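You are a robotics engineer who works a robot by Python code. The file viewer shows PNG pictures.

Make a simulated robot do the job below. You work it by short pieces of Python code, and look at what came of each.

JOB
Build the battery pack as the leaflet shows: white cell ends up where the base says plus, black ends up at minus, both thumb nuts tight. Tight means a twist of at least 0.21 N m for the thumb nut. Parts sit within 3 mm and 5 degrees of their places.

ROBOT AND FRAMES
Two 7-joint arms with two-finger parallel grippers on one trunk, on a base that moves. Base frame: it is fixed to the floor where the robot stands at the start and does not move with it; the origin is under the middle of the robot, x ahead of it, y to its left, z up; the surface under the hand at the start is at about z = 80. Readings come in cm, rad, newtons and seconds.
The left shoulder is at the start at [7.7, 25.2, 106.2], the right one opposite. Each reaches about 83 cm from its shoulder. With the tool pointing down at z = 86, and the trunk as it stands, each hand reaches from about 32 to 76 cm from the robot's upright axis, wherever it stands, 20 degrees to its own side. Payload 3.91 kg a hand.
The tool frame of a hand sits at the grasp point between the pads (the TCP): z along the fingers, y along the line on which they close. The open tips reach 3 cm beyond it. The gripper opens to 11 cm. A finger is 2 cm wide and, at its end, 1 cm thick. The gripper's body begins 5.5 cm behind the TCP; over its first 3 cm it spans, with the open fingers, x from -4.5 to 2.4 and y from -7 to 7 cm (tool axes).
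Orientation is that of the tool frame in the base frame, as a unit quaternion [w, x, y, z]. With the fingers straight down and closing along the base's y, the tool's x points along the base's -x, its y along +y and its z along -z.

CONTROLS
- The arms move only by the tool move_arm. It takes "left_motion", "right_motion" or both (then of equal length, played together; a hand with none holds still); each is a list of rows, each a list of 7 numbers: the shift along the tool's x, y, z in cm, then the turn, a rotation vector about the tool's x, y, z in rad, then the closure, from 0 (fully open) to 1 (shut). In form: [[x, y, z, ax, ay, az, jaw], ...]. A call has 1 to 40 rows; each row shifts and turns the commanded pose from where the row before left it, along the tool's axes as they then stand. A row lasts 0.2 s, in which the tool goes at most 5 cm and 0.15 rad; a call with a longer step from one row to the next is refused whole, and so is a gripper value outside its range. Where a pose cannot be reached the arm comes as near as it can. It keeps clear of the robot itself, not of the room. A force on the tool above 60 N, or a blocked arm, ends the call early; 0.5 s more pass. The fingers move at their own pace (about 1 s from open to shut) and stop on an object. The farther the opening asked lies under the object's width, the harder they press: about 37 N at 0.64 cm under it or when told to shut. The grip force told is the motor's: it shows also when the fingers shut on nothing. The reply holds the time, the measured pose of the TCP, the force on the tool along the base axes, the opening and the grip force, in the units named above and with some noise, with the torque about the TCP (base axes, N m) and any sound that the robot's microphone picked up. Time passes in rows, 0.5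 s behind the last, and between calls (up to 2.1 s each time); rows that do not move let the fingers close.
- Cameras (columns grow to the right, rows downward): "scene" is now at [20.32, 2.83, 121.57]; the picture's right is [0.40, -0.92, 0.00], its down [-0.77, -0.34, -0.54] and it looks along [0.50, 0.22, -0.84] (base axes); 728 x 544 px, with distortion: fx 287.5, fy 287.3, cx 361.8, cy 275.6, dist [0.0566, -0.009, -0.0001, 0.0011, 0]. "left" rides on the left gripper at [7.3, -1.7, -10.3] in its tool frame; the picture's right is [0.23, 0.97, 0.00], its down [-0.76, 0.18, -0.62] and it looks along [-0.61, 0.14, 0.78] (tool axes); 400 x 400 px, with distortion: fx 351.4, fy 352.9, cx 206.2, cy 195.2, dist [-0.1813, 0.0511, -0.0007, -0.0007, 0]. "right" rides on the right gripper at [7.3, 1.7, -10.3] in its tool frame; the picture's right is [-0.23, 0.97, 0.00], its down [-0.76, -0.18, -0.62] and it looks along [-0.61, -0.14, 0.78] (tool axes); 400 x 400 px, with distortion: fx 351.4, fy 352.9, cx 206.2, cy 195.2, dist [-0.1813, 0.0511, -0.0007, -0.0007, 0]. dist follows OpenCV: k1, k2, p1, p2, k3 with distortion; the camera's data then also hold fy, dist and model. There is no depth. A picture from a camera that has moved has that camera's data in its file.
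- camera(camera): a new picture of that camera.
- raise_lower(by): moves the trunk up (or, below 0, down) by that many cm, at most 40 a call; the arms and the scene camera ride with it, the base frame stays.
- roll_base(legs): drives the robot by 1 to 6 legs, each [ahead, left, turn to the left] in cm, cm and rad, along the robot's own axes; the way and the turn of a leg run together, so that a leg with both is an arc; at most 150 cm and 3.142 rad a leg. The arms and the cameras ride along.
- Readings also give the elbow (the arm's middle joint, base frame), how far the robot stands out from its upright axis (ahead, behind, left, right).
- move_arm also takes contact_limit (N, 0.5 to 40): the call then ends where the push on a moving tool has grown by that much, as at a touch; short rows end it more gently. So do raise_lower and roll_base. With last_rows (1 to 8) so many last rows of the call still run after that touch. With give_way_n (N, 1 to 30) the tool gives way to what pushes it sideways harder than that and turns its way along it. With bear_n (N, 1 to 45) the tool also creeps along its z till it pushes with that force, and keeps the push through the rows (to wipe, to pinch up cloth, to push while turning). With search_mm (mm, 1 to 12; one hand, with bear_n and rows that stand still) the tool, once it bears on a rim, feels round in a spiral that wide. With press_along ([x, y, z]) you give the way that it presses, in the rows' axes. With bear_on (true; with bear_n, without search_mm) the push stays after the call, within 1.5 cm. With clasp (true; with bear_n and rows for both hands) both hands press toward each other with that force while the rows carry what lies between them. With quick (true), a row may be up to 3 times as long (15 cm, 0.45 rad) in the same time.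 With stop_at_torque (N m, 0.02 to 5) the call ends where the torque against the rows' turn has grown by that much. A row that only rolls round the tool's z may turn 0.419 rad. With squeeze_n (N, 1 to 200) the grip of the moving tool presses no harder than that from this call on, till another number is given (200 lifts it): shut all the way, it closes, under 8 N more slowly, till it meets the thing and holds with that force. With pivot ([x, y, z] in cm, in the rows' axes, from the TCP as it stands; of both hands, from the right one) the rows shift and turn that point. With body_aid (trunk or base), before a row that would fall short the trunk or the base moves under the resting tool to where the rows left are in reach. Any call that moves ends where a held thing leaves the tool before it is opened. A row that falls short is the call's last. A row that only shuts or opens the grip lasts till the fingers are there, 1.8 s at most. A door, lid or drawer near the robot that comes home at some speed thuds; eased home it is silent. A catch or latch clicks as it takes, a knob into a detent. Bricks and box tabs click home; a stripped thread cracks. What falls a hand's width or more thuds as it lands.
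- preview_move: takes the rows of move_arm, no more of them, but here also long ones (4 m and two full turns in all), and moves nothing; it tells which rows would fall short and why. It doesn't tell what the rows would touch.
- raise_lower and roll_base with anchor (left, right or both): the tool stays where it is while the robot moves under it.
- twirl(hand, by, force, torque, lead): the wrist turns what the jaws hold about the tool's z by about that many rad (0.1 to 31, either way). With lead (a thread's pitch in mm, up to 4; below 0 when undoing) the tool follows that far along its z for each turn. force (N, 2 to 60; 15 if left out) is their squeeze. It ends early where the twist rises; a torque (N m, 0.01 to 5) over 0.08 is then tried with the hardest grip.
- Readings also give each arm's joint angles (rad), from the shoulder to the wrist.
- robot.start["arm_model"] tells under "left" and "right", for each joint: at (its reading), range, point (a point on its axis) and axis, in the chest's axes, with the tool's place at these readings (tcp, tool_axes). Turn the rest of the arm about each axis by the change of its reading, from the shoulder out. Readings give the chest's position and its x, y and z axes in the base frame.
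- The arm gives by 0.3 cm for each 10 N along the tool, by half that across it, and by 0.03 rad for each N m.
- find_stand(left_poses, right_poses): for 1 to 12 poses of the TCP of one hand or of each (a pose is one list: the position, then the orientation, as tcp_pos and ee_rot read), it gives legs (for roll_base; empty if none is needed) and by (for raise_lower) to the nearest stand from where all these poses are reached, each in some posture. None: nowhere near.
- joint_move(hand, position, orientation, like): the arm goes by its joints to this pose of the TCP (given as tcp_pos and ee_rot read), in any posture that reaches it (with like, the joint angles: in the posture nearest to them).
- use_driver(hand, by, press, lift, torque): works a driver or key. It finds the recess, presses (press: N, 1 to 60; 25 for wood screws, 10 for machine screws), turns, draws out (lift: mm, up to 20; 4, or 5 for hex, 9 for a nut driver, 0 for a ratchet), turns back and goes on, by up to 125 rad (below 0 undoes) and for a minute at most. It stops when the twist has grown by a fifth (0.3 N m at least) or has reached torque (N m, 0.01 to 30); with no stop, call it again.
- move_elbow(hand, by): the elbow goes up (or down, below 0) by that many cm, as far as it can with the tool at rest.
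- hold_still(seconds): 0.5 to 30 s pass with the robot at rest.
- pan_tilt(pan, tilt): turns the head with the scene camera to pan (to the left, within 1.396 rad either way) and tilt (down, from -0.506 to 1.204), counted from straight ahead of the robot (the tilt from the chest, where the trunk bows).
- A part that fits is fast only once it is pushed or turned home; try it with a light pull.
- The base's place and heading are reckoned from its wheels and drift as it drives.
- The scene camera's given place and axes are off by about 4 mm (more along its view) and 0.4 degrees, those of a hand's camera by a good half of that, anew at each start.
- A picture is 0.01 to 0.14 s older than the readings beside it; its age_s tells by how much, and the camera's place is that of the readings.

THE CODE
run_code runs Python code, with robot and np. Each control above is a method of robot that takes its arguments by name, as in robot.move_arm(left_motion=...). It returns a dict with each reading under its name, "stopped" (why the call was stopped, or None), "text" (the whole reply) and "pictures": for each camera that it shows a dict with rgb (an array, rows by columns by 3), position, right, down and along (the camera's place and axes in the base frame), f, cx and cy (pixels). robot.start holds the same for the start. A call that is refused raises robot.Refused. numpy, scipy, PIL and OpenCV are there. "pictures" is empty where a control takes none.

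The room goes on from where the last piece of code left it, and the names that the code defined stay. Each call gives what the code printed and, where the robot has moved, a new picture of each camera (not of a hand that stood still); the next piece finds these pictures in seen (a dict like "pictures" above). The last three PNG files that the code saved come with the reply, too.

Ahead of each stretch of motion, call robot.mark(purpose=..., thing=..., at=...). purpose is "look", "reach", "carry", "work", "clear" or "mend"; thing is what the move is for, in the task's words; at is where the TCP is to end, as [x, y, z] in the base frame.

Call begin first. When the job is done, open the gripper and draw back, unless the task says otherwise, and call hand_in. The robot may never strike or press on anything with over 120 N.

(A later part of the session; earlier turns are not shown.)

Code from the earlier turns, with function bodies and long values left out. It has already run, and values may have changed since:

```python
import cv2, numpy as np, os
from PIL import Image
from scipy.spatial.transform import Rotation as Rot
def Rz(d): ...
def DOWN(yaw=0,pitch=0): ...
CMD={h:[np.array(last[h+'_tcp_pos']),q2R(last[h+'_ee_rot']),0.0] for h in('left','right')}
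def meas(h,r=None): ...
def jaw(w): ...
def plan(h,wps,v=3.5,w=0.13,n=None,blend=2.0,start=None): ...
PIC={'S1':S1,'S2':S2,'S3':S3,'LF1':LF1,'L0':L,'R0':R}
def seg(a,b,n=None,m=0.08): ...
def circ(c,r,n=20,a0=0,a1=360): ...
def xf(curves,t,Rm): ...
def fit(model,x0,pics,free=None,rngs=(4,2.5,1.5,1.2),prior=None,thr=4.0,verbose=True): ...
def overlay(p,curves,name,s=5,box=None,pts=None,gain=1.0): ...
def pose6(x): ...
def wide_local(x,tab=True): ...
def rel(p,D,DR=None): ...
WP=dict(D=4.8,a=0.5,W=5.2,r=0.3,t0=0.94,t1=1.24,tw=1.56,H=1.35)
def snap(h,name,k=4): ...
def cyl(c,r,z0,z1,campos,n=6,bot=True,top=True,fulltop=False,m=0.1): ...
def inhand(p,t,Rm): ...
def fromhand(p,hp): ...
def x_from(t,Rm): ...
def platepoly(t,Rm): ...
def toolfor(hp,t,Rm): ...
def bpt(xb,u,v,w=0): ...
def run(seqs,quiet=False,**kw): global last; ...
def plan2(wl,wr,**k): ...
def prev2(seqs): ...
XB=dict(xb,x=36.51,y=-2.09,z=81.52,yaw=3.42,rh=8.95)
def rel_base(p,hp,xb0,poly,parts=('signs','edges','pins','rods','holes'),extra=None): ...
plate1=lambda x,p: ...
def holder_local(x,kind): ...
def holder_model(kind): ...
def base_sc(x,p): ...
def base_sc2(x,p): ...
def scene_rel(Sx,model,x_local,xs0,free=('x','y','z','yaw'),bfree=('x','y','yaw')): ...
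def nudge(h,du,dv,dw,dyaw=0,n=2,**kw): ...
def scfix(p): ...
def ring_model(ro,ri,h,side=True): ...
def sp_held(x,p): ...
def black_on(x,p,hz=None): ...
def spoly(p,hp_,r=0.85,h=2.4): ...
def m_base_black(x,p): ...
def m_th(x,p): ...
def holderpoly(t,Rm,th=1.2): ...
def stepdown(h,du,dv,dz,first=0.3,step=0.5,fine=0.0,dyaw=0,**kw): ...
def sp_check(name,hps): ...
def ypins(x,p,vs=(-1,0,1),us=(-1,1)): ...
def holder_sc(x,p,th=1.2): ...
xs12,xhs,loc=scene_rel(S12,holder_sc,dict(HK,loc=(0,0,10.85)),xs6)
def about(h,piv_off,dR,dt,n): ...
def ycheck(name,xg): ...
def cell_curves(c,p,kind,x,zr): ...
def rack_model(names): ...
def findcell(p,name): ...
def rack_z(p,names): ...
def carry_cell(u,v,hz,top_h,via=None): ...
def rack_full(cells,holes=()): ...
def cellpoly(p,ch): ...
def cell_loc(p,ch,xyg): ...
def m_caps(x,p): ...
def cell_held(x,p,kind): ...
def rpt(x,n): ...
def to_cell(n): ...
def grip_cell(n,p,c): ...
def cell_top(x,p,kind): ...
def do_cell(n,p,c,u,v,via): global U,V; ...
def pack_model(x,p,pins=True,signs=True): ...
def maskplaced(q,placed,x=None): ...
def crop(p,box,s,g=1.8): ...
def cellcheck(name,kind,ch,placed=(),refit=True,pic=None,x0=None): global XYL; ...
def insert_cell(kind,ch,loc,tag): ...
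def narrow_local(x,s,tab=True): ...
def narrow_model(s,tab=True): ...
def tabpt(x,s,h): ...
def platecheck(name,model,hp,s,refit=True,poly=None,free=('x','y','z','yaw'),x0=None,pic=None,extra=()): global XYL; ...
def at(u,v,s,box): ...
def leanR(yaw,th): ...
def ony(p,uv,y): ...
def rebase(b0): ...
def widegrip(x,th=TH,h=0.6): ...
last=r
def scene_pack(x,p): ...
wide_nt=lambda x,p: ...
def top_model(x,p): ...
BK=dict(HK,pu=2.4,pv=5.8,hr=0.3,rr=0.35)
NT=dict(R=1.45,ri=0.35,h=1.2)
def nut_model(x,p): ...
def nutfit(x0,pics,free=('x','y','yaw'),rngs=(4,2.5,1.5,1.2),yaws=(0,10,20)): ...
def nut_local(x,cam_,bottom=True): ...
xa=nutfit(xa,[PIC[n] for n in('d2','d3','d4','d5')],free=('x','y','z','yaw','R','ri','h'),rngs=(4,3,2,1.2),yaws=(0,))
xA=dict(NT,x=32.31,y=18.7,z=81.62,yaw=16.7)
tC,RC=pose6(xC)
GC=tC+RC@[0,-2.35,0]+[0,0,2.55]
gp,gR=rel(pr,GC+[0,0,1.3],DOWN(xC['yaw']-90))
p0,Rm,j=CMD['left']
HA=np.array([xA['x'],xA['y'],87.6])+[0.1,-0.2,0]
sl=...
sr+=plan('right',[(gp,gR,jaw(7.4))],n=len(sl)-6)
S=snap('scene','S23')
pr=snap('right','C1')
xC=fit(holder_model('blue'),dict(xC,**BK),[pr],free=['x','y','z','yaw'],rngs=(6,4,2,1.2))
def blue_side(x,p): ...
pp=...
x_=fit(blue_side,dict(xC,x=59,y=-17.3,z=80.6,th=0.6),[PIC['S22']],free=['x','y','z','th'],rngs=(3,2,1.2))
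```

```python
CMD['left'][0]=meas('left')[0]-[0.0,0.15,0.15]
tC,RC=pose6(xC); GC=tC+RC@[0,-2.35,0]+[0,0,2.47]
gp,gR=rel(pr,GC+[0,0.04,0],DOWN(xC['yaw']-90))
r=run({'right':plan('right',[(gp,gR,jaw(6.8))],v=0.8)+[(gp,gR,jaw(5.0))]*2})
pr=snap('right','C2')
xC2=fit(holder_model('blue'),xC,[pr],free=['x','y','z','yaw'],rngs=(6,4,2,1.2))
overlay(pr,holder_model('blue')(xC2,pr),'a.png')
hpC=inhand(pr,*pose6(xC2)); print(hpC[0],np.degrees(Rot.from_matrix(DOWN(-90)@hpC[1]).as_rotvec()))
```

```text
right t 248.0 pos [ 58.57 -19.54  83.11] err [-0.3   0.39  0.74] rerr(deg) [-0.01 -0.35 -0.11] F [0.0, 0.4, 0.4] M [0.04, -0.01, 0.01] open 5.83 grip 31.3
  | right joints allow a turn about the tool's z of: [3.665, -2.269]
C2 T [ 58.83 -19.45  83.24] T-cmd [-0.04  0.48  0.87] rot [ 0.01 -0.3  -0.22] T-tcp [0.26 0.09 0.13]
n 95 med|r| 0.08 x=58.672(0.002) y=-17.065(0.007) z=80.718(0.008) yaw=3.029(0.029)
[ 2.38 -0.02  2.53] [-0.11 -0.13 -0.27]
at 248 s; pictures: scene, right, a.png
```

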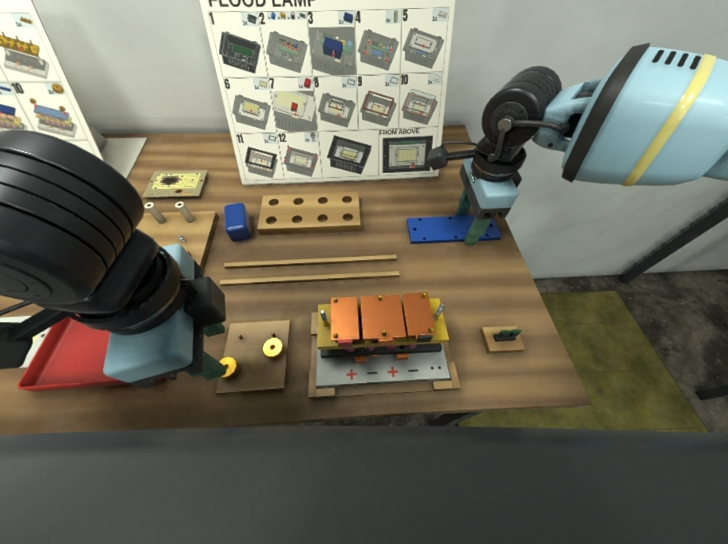

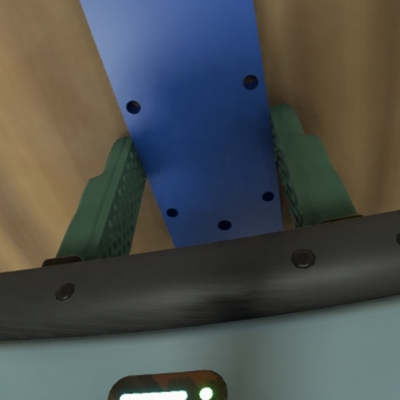

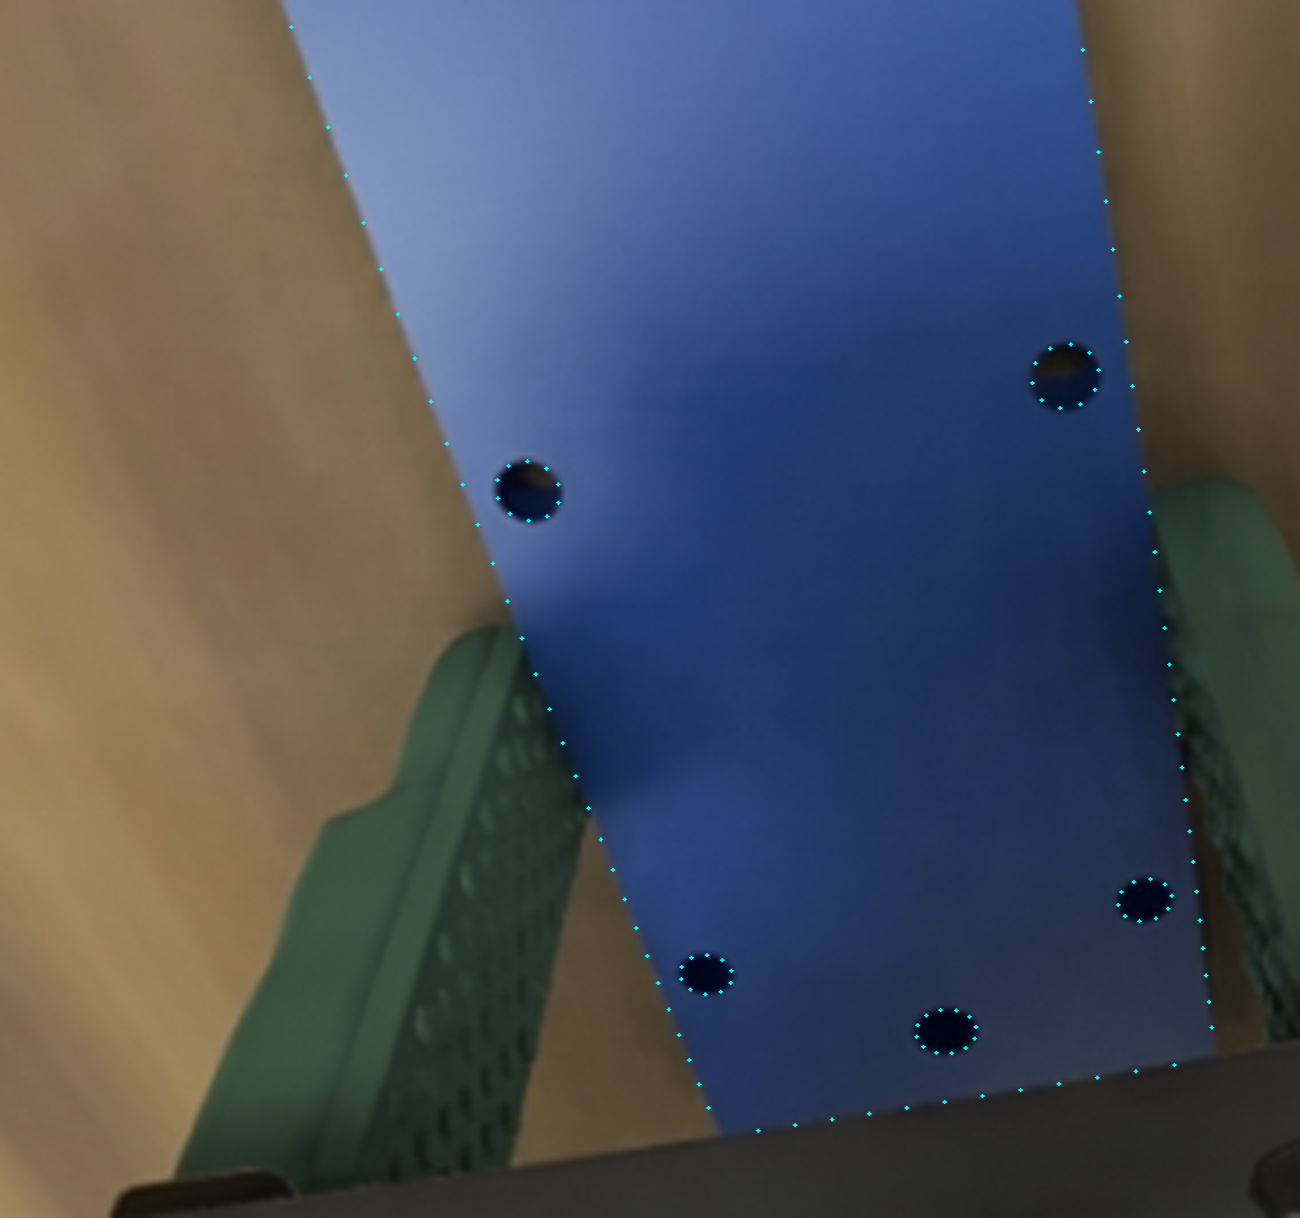

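```python
CMD['right'][0]=CMD['right'][0]+[0,0.3,0.7]; offR=np.array([-0.04,0.18,0.17])
D,DR=toolfor(hpC,bpt(XB,0,0,10.5),Rz(XB['yaw'])); print(D)
robot.mark(purpose='carry',thing='blue cover',at=list(D-[0,0,2.8]))
D=D-offR; DR=DR@pr['TR'].T@pr['cmd'][1]
p0=CMD['right'][0]
s=plan('right',[(p0+[0,0,5],),(p0+(D-p0)*[0.35,0.35,0]+[0,0,D[2]+2.0-p0[2]],),(D+[0,0,2.0],DR),(D,)],v=3.3,blend=2.0)
r=run({'right':s})
def blue_sc(x,p,th=0.75):
    o=[circ((0,s*7.2,0),0.342,12) for s in(-1,1)]+[circ((s*2.4,v,0),0.285,10) for s,v in((1,5.8),(-1,5.8),(-1,-5.8))]
    o+=[seg((-2.95,s*8.3,0),(2.95,s*8.3,0),12) for s in(-1,1)]+[seg((2.95,8.3,0),(2.95,4,0),8)]+[seg((-2.95,8.3,-th),(-2.95,1.5,-th),12),seg((-2.95,-8.3,-th),(-2.95,-5.8,-th),6)]
    return xf(o,*pose6(x))
def ccheck(name):
    y=snap('right','C'+name); Sx=snap('scene','SC'+name)
    xh=fit(holder_model('blue'),dict(BK,**x_from(*fromhand(y,hpC))),[y],free=['x','y','z','yaw','rx','ry'],rngs=(4,2,1.5,1.2))
    h_=inhand(y,*pose6(xh)); print('in hand',h_[0],np.degrees(Rot.from_matrix(DOWN(-90)@h_[1]).as_rotvec()))
    xs_=fit(scene_pack,dict(xs12,y=xs12['y']-0.145),[Sx],free=['x','y','yaw'],rngs=(2,1.5,1.2)); tb,Rb=pose6(xs_)
    xh_=fit(blue_sc,dict(BK,x=tb[0],y=tb[1],z=tb[2]+xh['z']-81.6,yaw=xs_['yaw'],rx=xh['rx']),[Sx],free=['x','y','z','yaw'],rngs=(4,3,2,1.5,1.2))
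    t,Rm=pose6(xh_); o=[]
    for v in(7.2,-7.2): o.append(Rb.T@(t+Rm@[0,v,-0.75]-tb)); print('hole bottom',o[-1])
    overlay(Sx,scene_pack(xs_,Sx)+blue_sc(xh_,Sx),'b.png',8,(295,255,470,400))
    overlay(y,holder_model('blue')(xh,y),'a.png',4,(50,0,350,260),gain=1.2)
    return y,xh,o
y,xh,o=ccheck('3')
```

```text
[36.7  -4.59 94.54]
right t 251.2 pos [36.52 -4.46 94.28] err [-0.22  0.31 -0.09] rerr(deg) [-0.09 -0.27 -0.18] F [0.2, 0.8, -0.8] M [0.02, 0.0, 0.0] open 5.82 grip 31.5
  | right joints allow a turn about the tool's z of: [3.142, -3.142]
C3 T [36.64 -4.24 94.45] T-cmd [-0.1   0.53  0.08] rot [-0.11 -0.35 -0.31] T-tcp [0.12 0.22 0.17]
n 96 med|r| 0.08 x=36.467(0.003) y=-1.884(0.009) z=91.899(0.011) yaw=3.310(0.034) rx=-0.164(0.098) ry=-0.135(0.178)
in hand [ 2.37 -0.02  2.55] [-0.15 -0.22 -0.28]
n 100 med|r| 0.08 x=36.752(0.006) y=-2.603(0.011) yaw=3.425(0.080)
n 77 med|r| 0.14 x=36.457(0.018) y=-2.420(0.008) z=91.997(0.036) yaw=3.337(0.069)
hole bottom [-0.27  7.4   9.56]
hole bottom [-0.29 -7.    9.6 ]
at 251 s; pictures: scene, right, b.png, a.png
```

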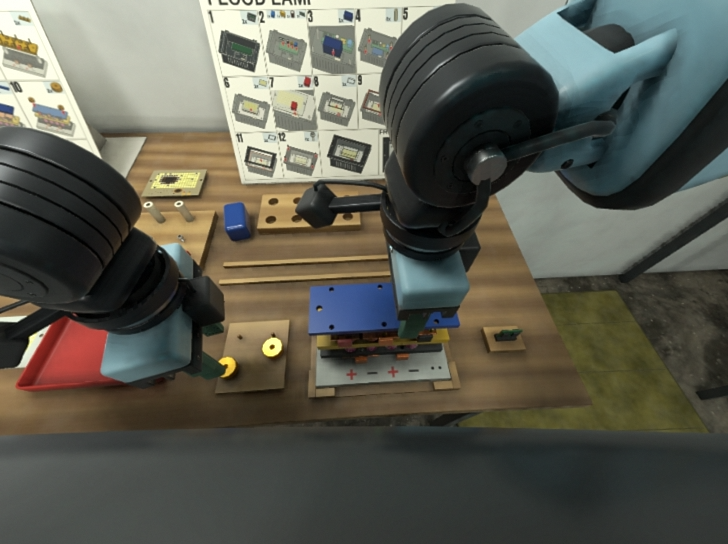

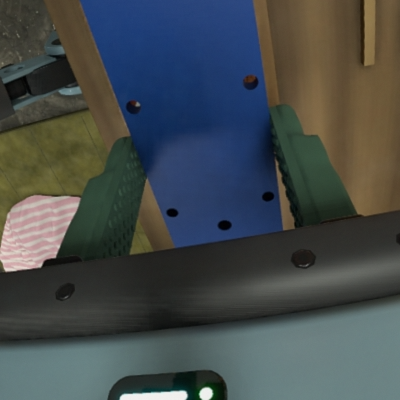

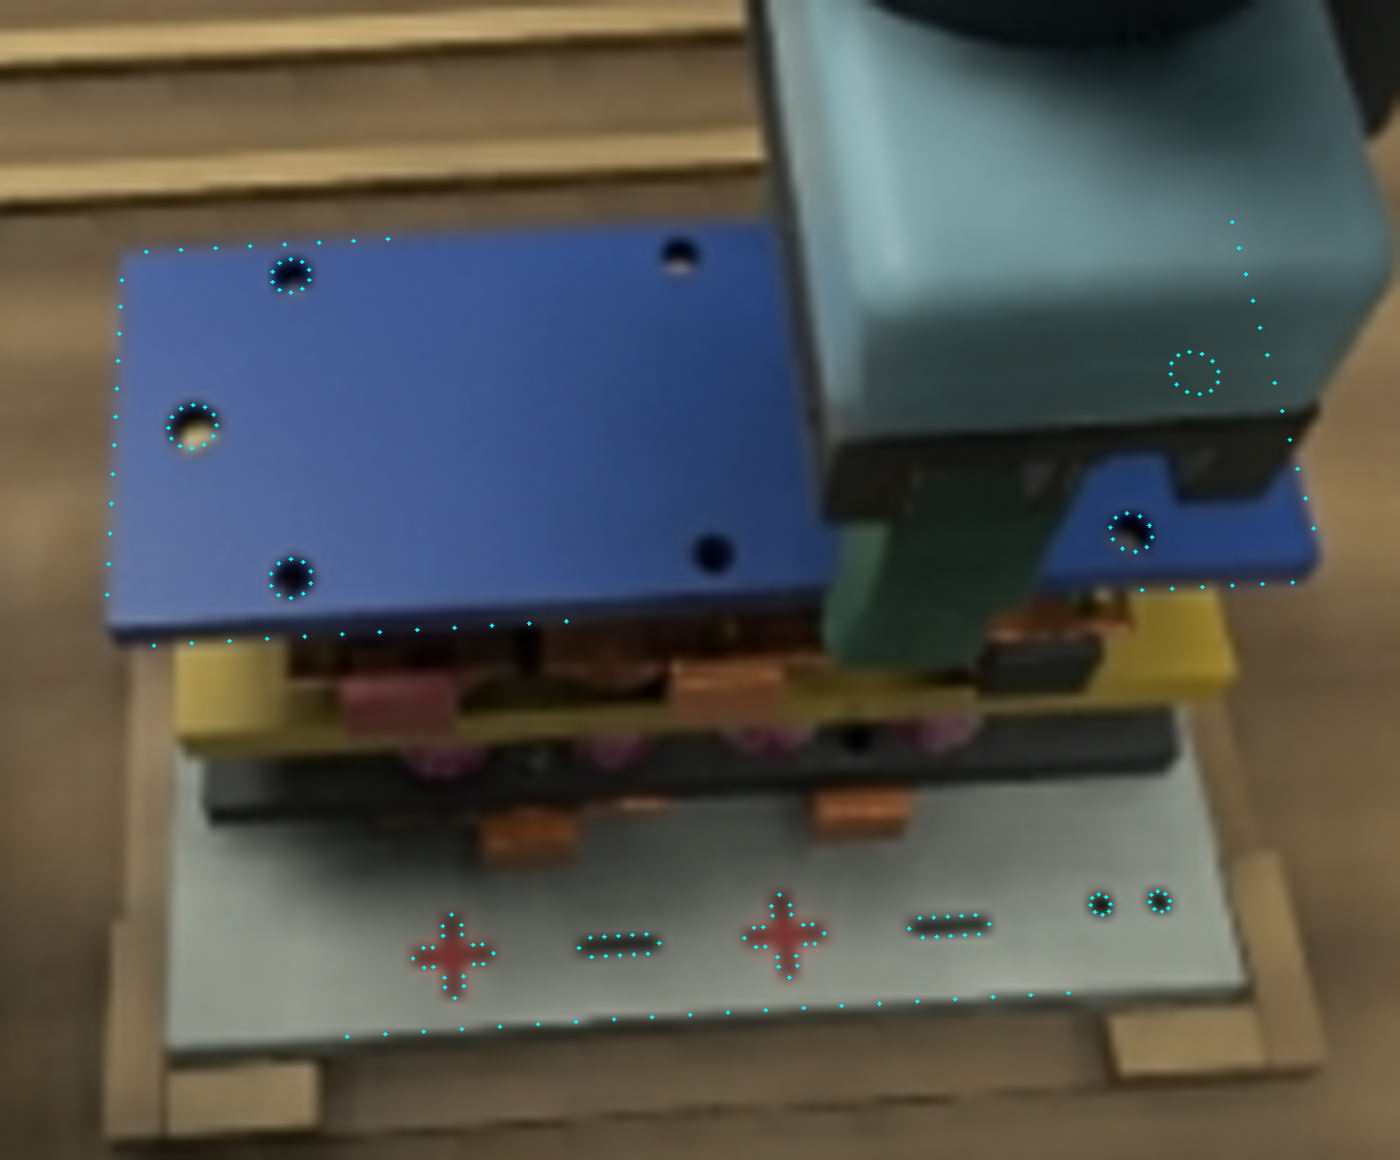

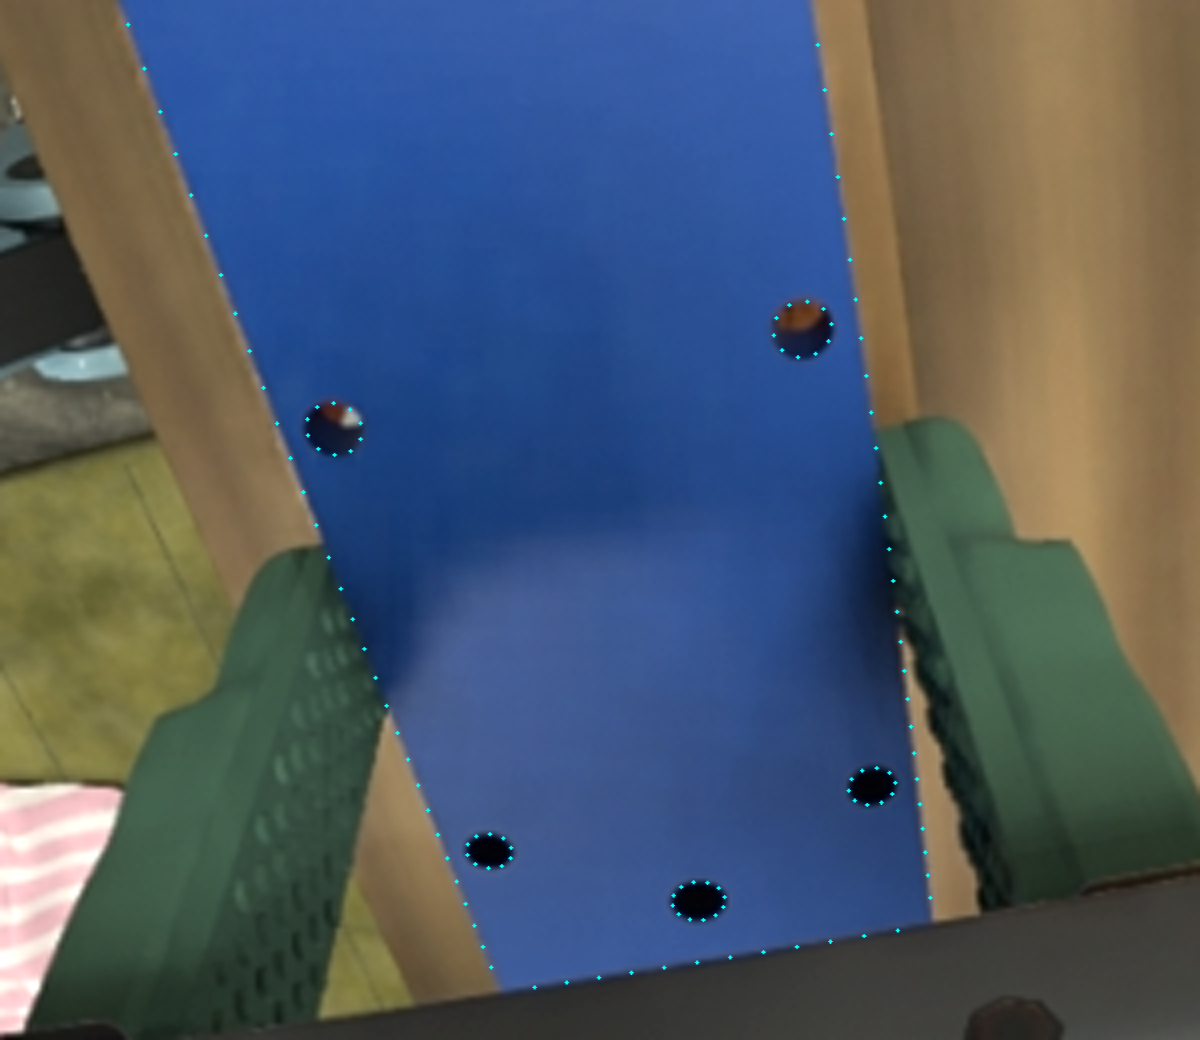

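```python
def tops_sc(x,p):
    t,Rm=pose6(x); cam_=Rm.T@(p['position']-t); o=[]
    for s in(-1,1):
        o+=cyl((0,s*7.2),0.29,x['w0'],x['wt']-0.25,cam_,n=6,bot=False,top=False)+[circ((0,s*7.2,x['wt']),0.21,10)]
        o+=xf(narrow_local({},-s,False),np.array([-2.4,s*5.8,1.9]),np.eye(3))
    o+=xf(wide_local(WP,False),np.array([-2.4,0,1.9]),np.eye(3))
    o+=[seg((-2.95,s*8.3,0),(2.95,s*8.3,0),12) for s in(-1,1)]+[seg((2.95,s*8.3,0),(2.95,s*6.6,0),6) for s in(-1,1)]
    return xf(o,t,Rm)
S=PIC['S23']
xt=fit(tops_sc,dict(x=36.8,y=-2.55,z=86.75,yaw=3.4,w0=2.0,wt=3.95),[S],free=['x','y','z','yaw','wt'],rngs=(3,2,1.2))
xs0=fit(scene_pack,dict(xs12,y=xs12['y']-0.145),[S],free=['x','y','yaw'],rngs=(2,1.5,1.2))
overlay(S,tops_sc(xt,S),'a.png',9,(305,275,460,365))
def blue_sc(x,p,th=0.75):
    o=[circ((0,7.2,0),0.342,12)]+[circ((s*2.4,v,0),0.285,10) for s,v in((1,5.8),(-1,5.8),(-1,-5.8),(1,0),(-1,0))]
    o+=[seg((-2.95,8.3,0),(2.95,8.3,0),12),seg((-2.95,-8.3,0),(-1.7,-8.3,0),6),seg((2.95,8.3,0),(2.95,-1,0),14)]+[seg((-2.95,8.3,-th),(-2.95,6.6,-th),4),seg((-2.95,-8.3,-th),(-2.95,-6.6,-th),4)]
    return xf(o,*pose6(x))
def ccheck(name,pics=None):
    y,Sx=pics or (snap('right','C'+name),snap('scene','SC'+name))
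    xh=fit(holder_model('blue'),dict(BK,**x_from(*fromhand(y,hpC))),[y],free=['x','y','z','yaw','rx','ry'],rngs=(4,2,1.5,1.2))
    h_=inhand(y,*pose6(xh)); print('in hand',h_[0],np.degrees(Rot.from_matrix(DOWN(-90)@h_[1]).as_rotvec()))
    xs_=fit(scene_pack,xs0,[Sx],free=['x','y'],rngs=(2,1.5,1.2))
    tb,Rb=pose6(dict(xt,x=xt['x']+xs_['x']-xs0['x'],y=xt['y']+xs_['y']-xs0['y']))
    xh_=fit(blue_sc,dict(BK,x=tb[0]+xh['x']-36.72,y=tb[1]+xh['y']+2.08,z=xh['z']+0.1,yaw=xt['yaw'],rx=xh['rx']),[Sx],free=['x','y','z','yaw'],rngs=(4,3,2,1.5,1.2))
    t,Rm=pose6(xh_); o=[]
    for v in(7.2,-7.2): o.append(Rb.T@(t+Rm@[0,v,-0.75]-tb)); print('hole bottom in yellow frame',o[-1])
    overlay(Sx,scene_pack(xs_,Sx)+blue_sc(xh_,Sx),'b.png',8,(295,255,470,400))
    overlay(y,holder_model('blue')(xh,y),'c.png',4,(50,0,350,260),gain=1.2)
    return y,xh,o
y,xh,o=ccheck('3',(PIC['C3'],PIC['SC3']))
```

```text
n 295 med|r| 0.25 x=36.746(0.014) y=-2.633(0.005) z=86.715(0.028) yaw=3.799(0.071) wt=3.987(0.038)
n 100 med|r| 0.07 x=36.755(0.006) y=-2.600(0.011) yaw=3.425(0.082)
n 96 med|r| 0.08 x=36.467(0.003) y=-1.884(0.009) z=91.899(0.011) yaw=3.310(0.034) rx=-0.164(0.098) ry=-0.135(0.178)
in hand [ 2.37 -0.02  2.55] [-0.15 -0.22 -0.28]
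n 100 med|r| 0.08 x=36.752(0.006) y=-2.603(0.009)
n 96 med|r| 0.16 x=36.462(0.016) y=-2.419(0.007) z=91.995(0.028) yaw=3.322(0.072)
hole bottom in yellow frame [-0.21  7.43  4.51]
hole bottom in yellow frame [-0.33 -6.97  4.55]
at 251 s; pictures: a.png, b.png, c.png
```

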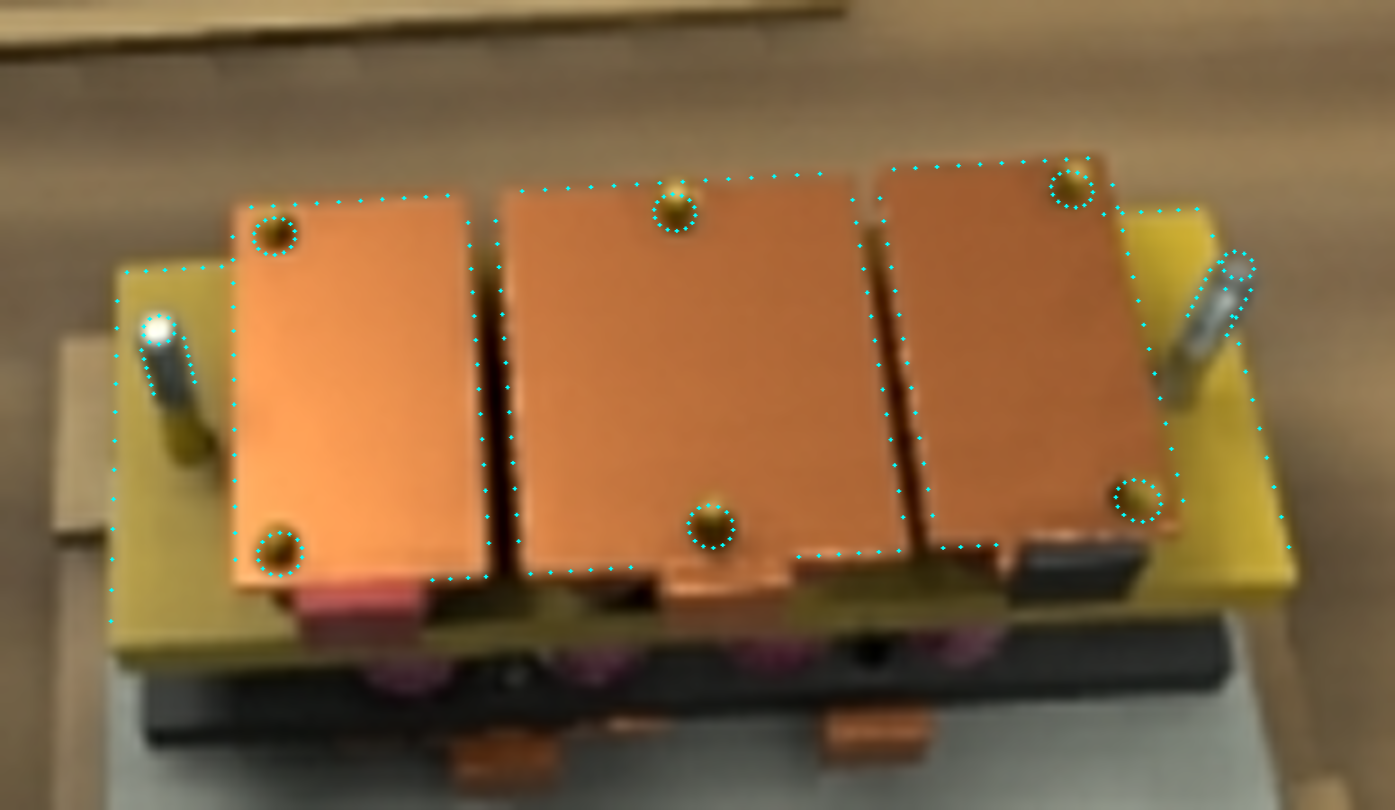

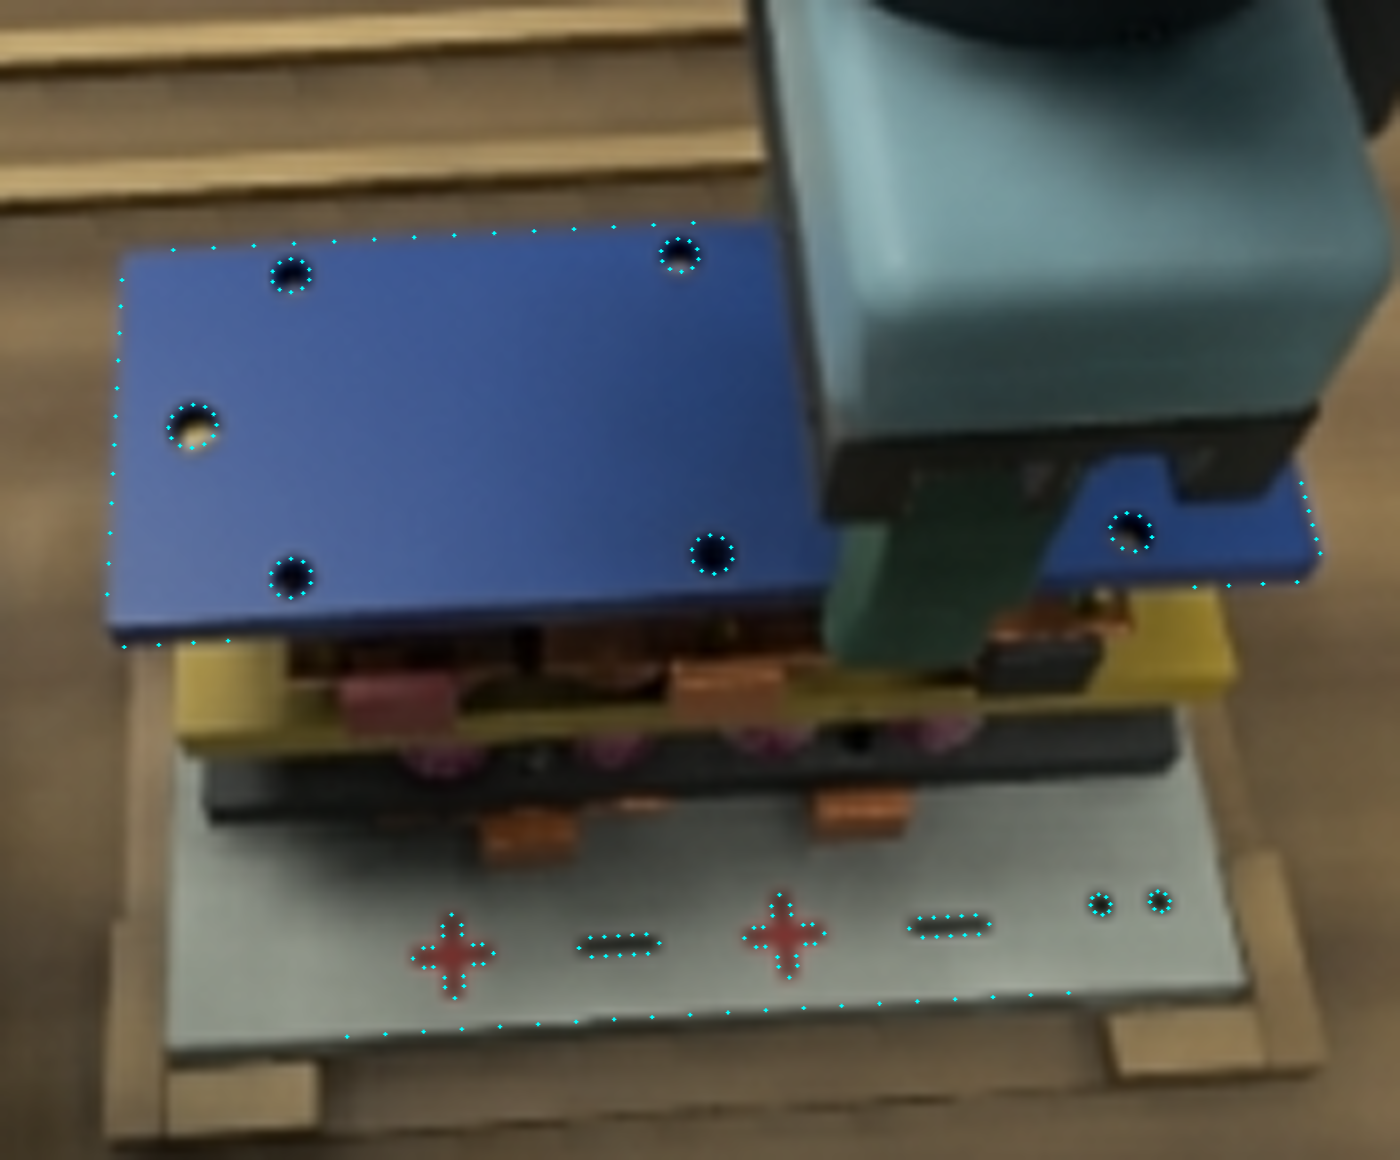

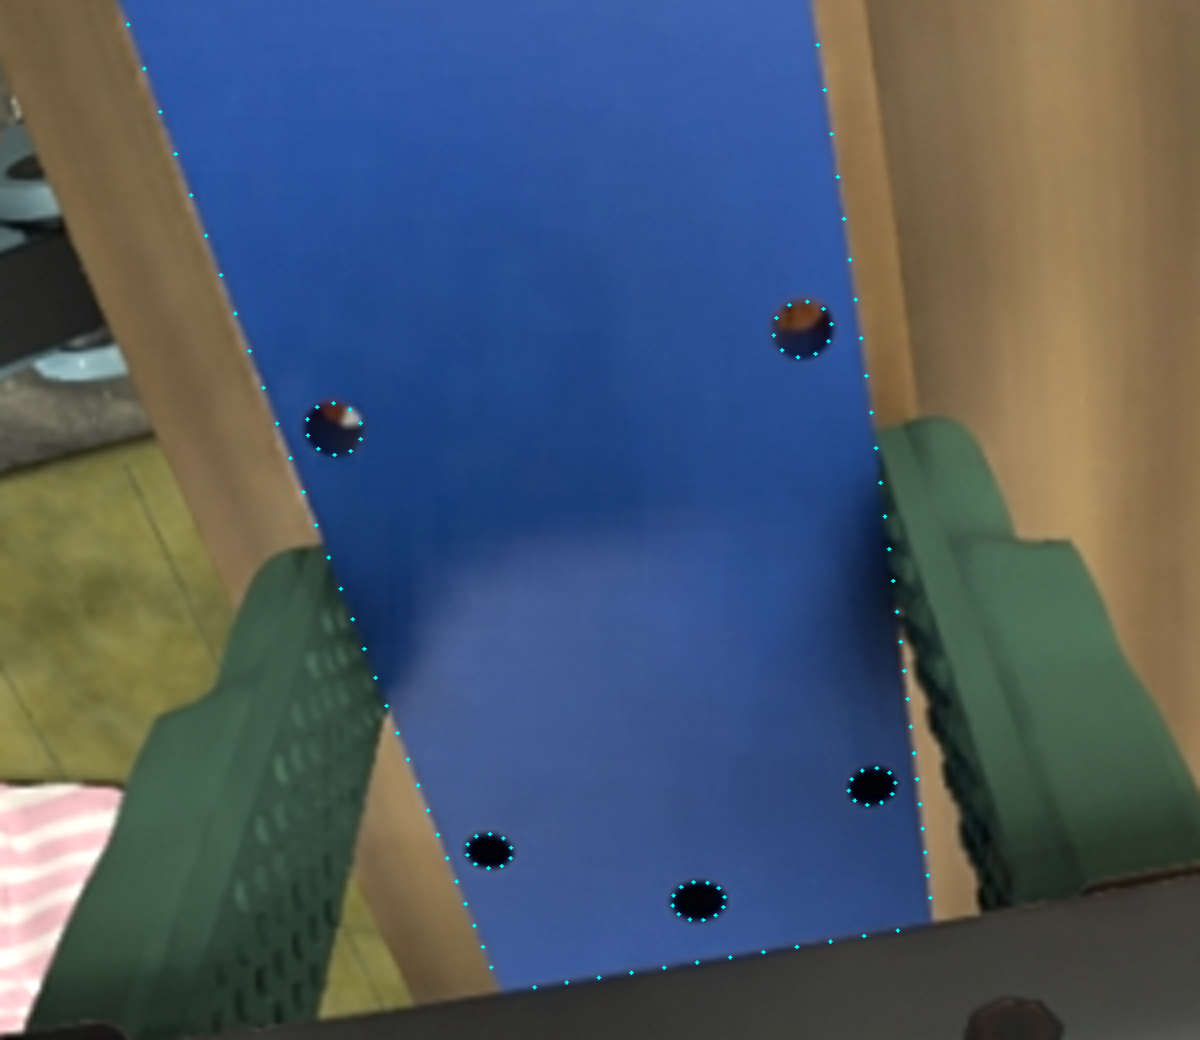

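```python
xt['yaw']=3.45
r=stepdown('right',0.25,-0.17,0.33,first=0.2,step=0.2,dyaw=0.1,contact_limit=3)
y,xh,o=ccheck('4')
```

```text
right t 251.9 pos [36.79 -4.65 94.17] err [-0.21  0.28  0.13] rerr(deg) [-0.26 -0.28 -0.12] F [-0.3, 1.0, -1.0] M [-0.03, -0.02, -0.03] open 5.82 grip 31.8
  | right joints allow a turn about the tool's z of: [3.142, -3.142]
C4 T [36.95 -4.52 94.17] T-cmd [-0.05  0.41  0.13] rot [-0.15 -0.32 -0.13] T-tcp [0.16 0.13 0.  ]
n 96 med|r| 0.09 x=36.764(0.003) y=-2.159(0.010) z=91.619(0.011) yaw=3.596(0.035) rx=-0.179(0.104) ry=-0.083(0.184)
in hand [ 2.37 -0.02  2.55] [-0.12 -0.2  -0.28]
n 100 med|r| 0.08 x=36.753(0.006) y=-2.598(0.009)
n 97 med|r| 0.19 x=36.730(0.019) y=-2.617(0.008) z=91.649(0.032) yaw=3.582(0.092)
hole bottom in yellow frame [-0.03  7.21  4.16]
hole bottom in yellow frame [ 0.   -7.19  4.21]
at 252 s; pictures: scene, right, b.png, c.png
```

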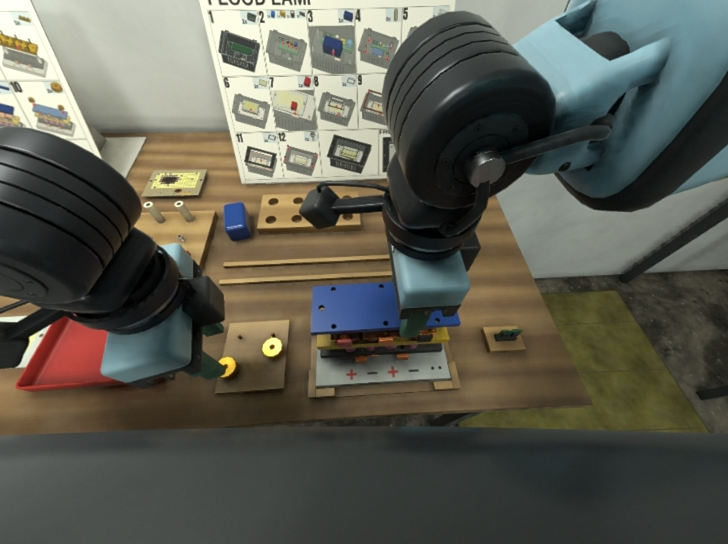

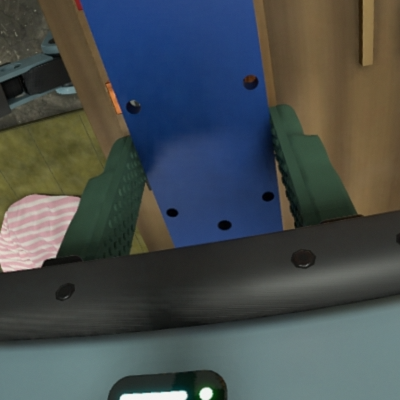

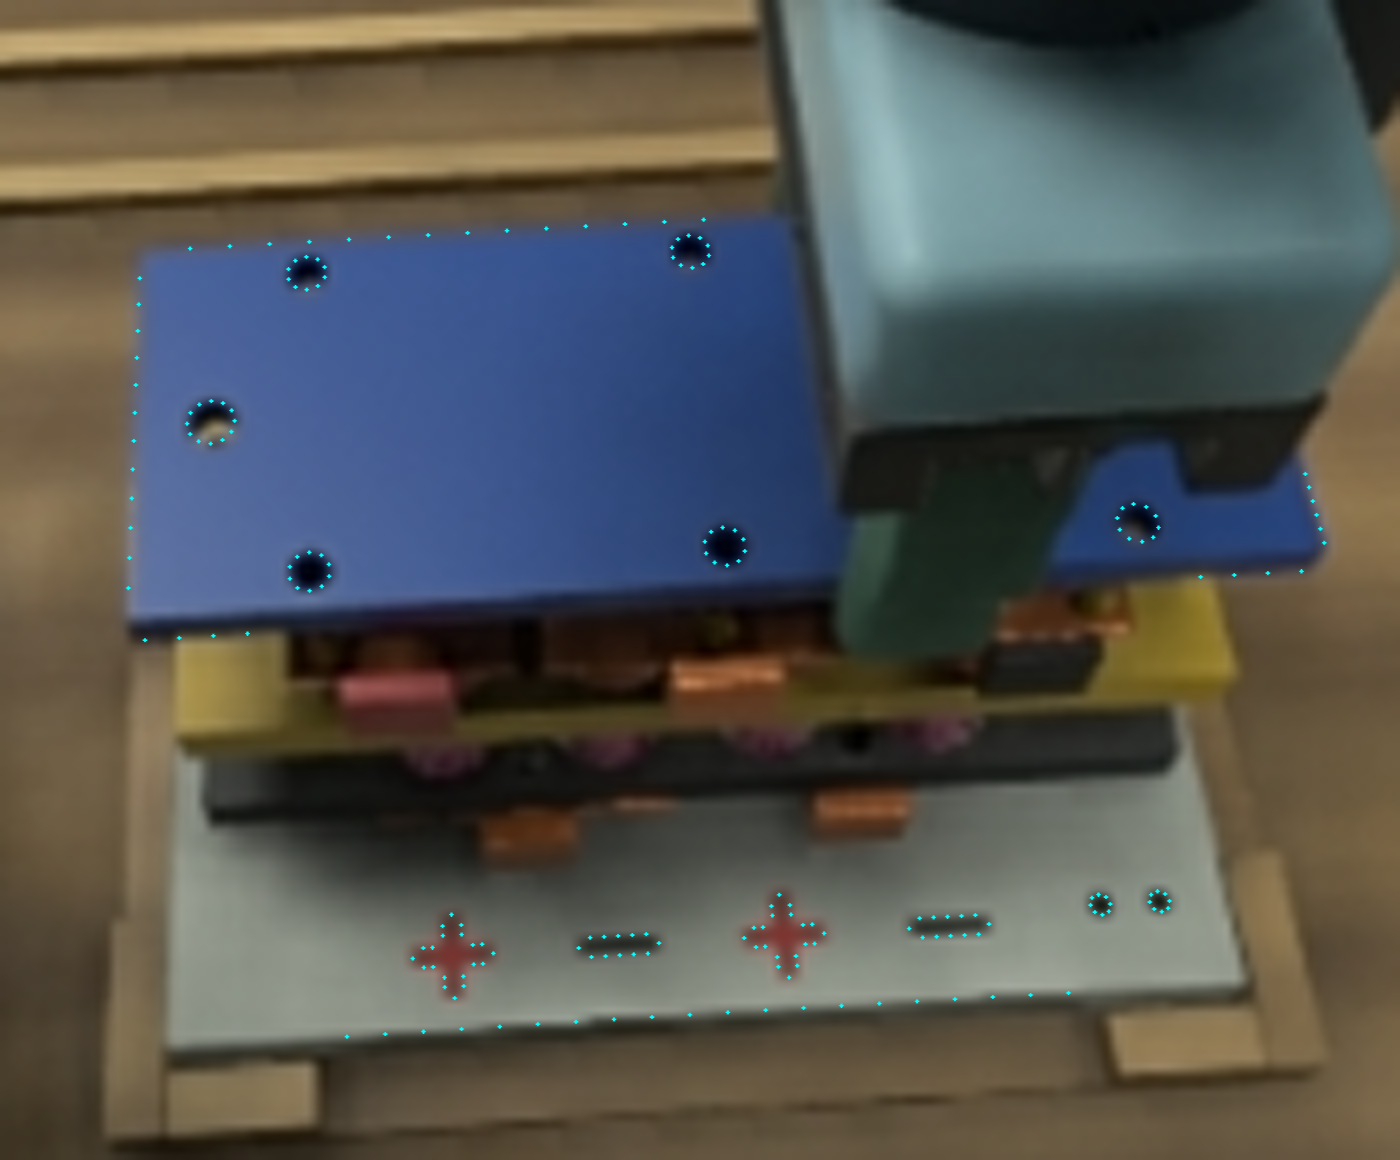

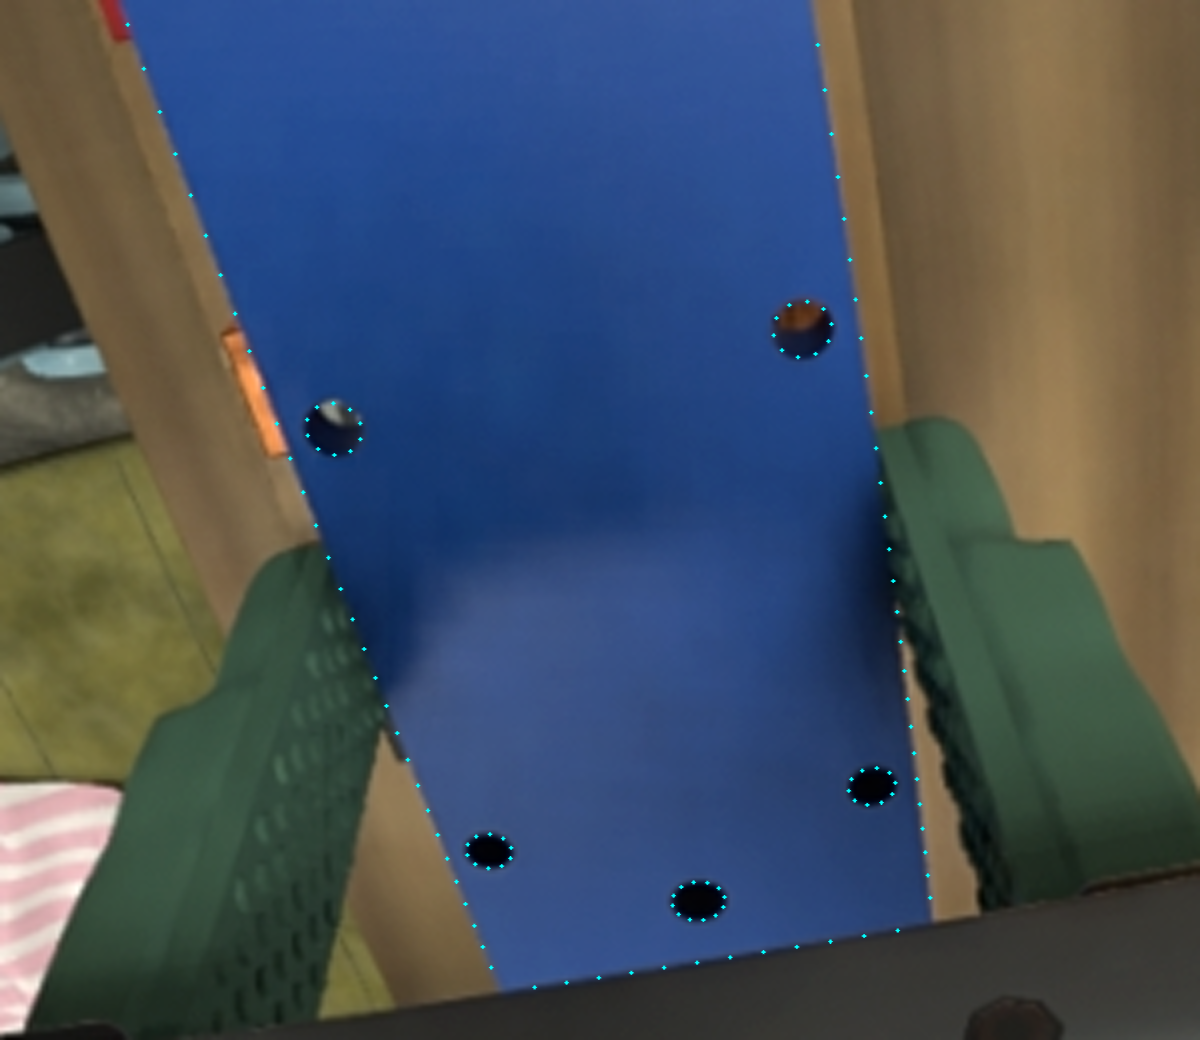

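```python
r=stepdown('right',0.0,0.02,2.45,first=0.2,step=0.25,fine=0.8,contact_limit=3)
y,xh,o=ccheck('5')
```

```text
right t 254.7 pos [36.81 -4.63 91.85] err [-0.18  0.28  0.26] rerr(deg) [-0.26 -0.28 -0.12] F [0.9, 1.8, 0.2] M [-0.09, -0.01, -0.04] open 5.82 grip 30.9
STOPPED: stopped in row 11 (right hand): the force on the tool changed by as much as was asked; the commanded pose now lies on the row's line, as far along as the tool got
  | right joints allow a turn about the tool's z of: [3.142, -3.142] / stopped in row 11 (right hand): the force on the tool changed by as much as was asked; the commanded pose now lies on the row's line, as far along as the tool got
C5 T [37.01 -4.69 91.9 ] T-cmd [0.02 0.22 0.18] rot [-0.22 -0.34 -0.23] T-tcp [ 0.2  -0.06  0.05]
n 92 med|r| 0.13 x=36.829(0.003) y=-2.330(0.009) z=89.351(0.012) yaw=3.485(0.037) rx=-0.224(0.112) ry=-0.205(0.214)
in hand [ 2.37 -0.02  2.54] [-0.1 -0.3 -0.3]
n 100 med|r| 0.08 x=36.753(0.006) y=-2.606(0.009)
n 91 med|r| 0.09 x=36.791(0.018) y=-2.669(0.007) z=89.391(0.034) yaw=3.614(0.075)
hole bottom in yellow frame [0.02 7.16 1.9 ]
hole bottom in yellow frame [ 0.07 -7.24  1.95]
at 255 s; pictures: scene, right, b.png, c.png
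```

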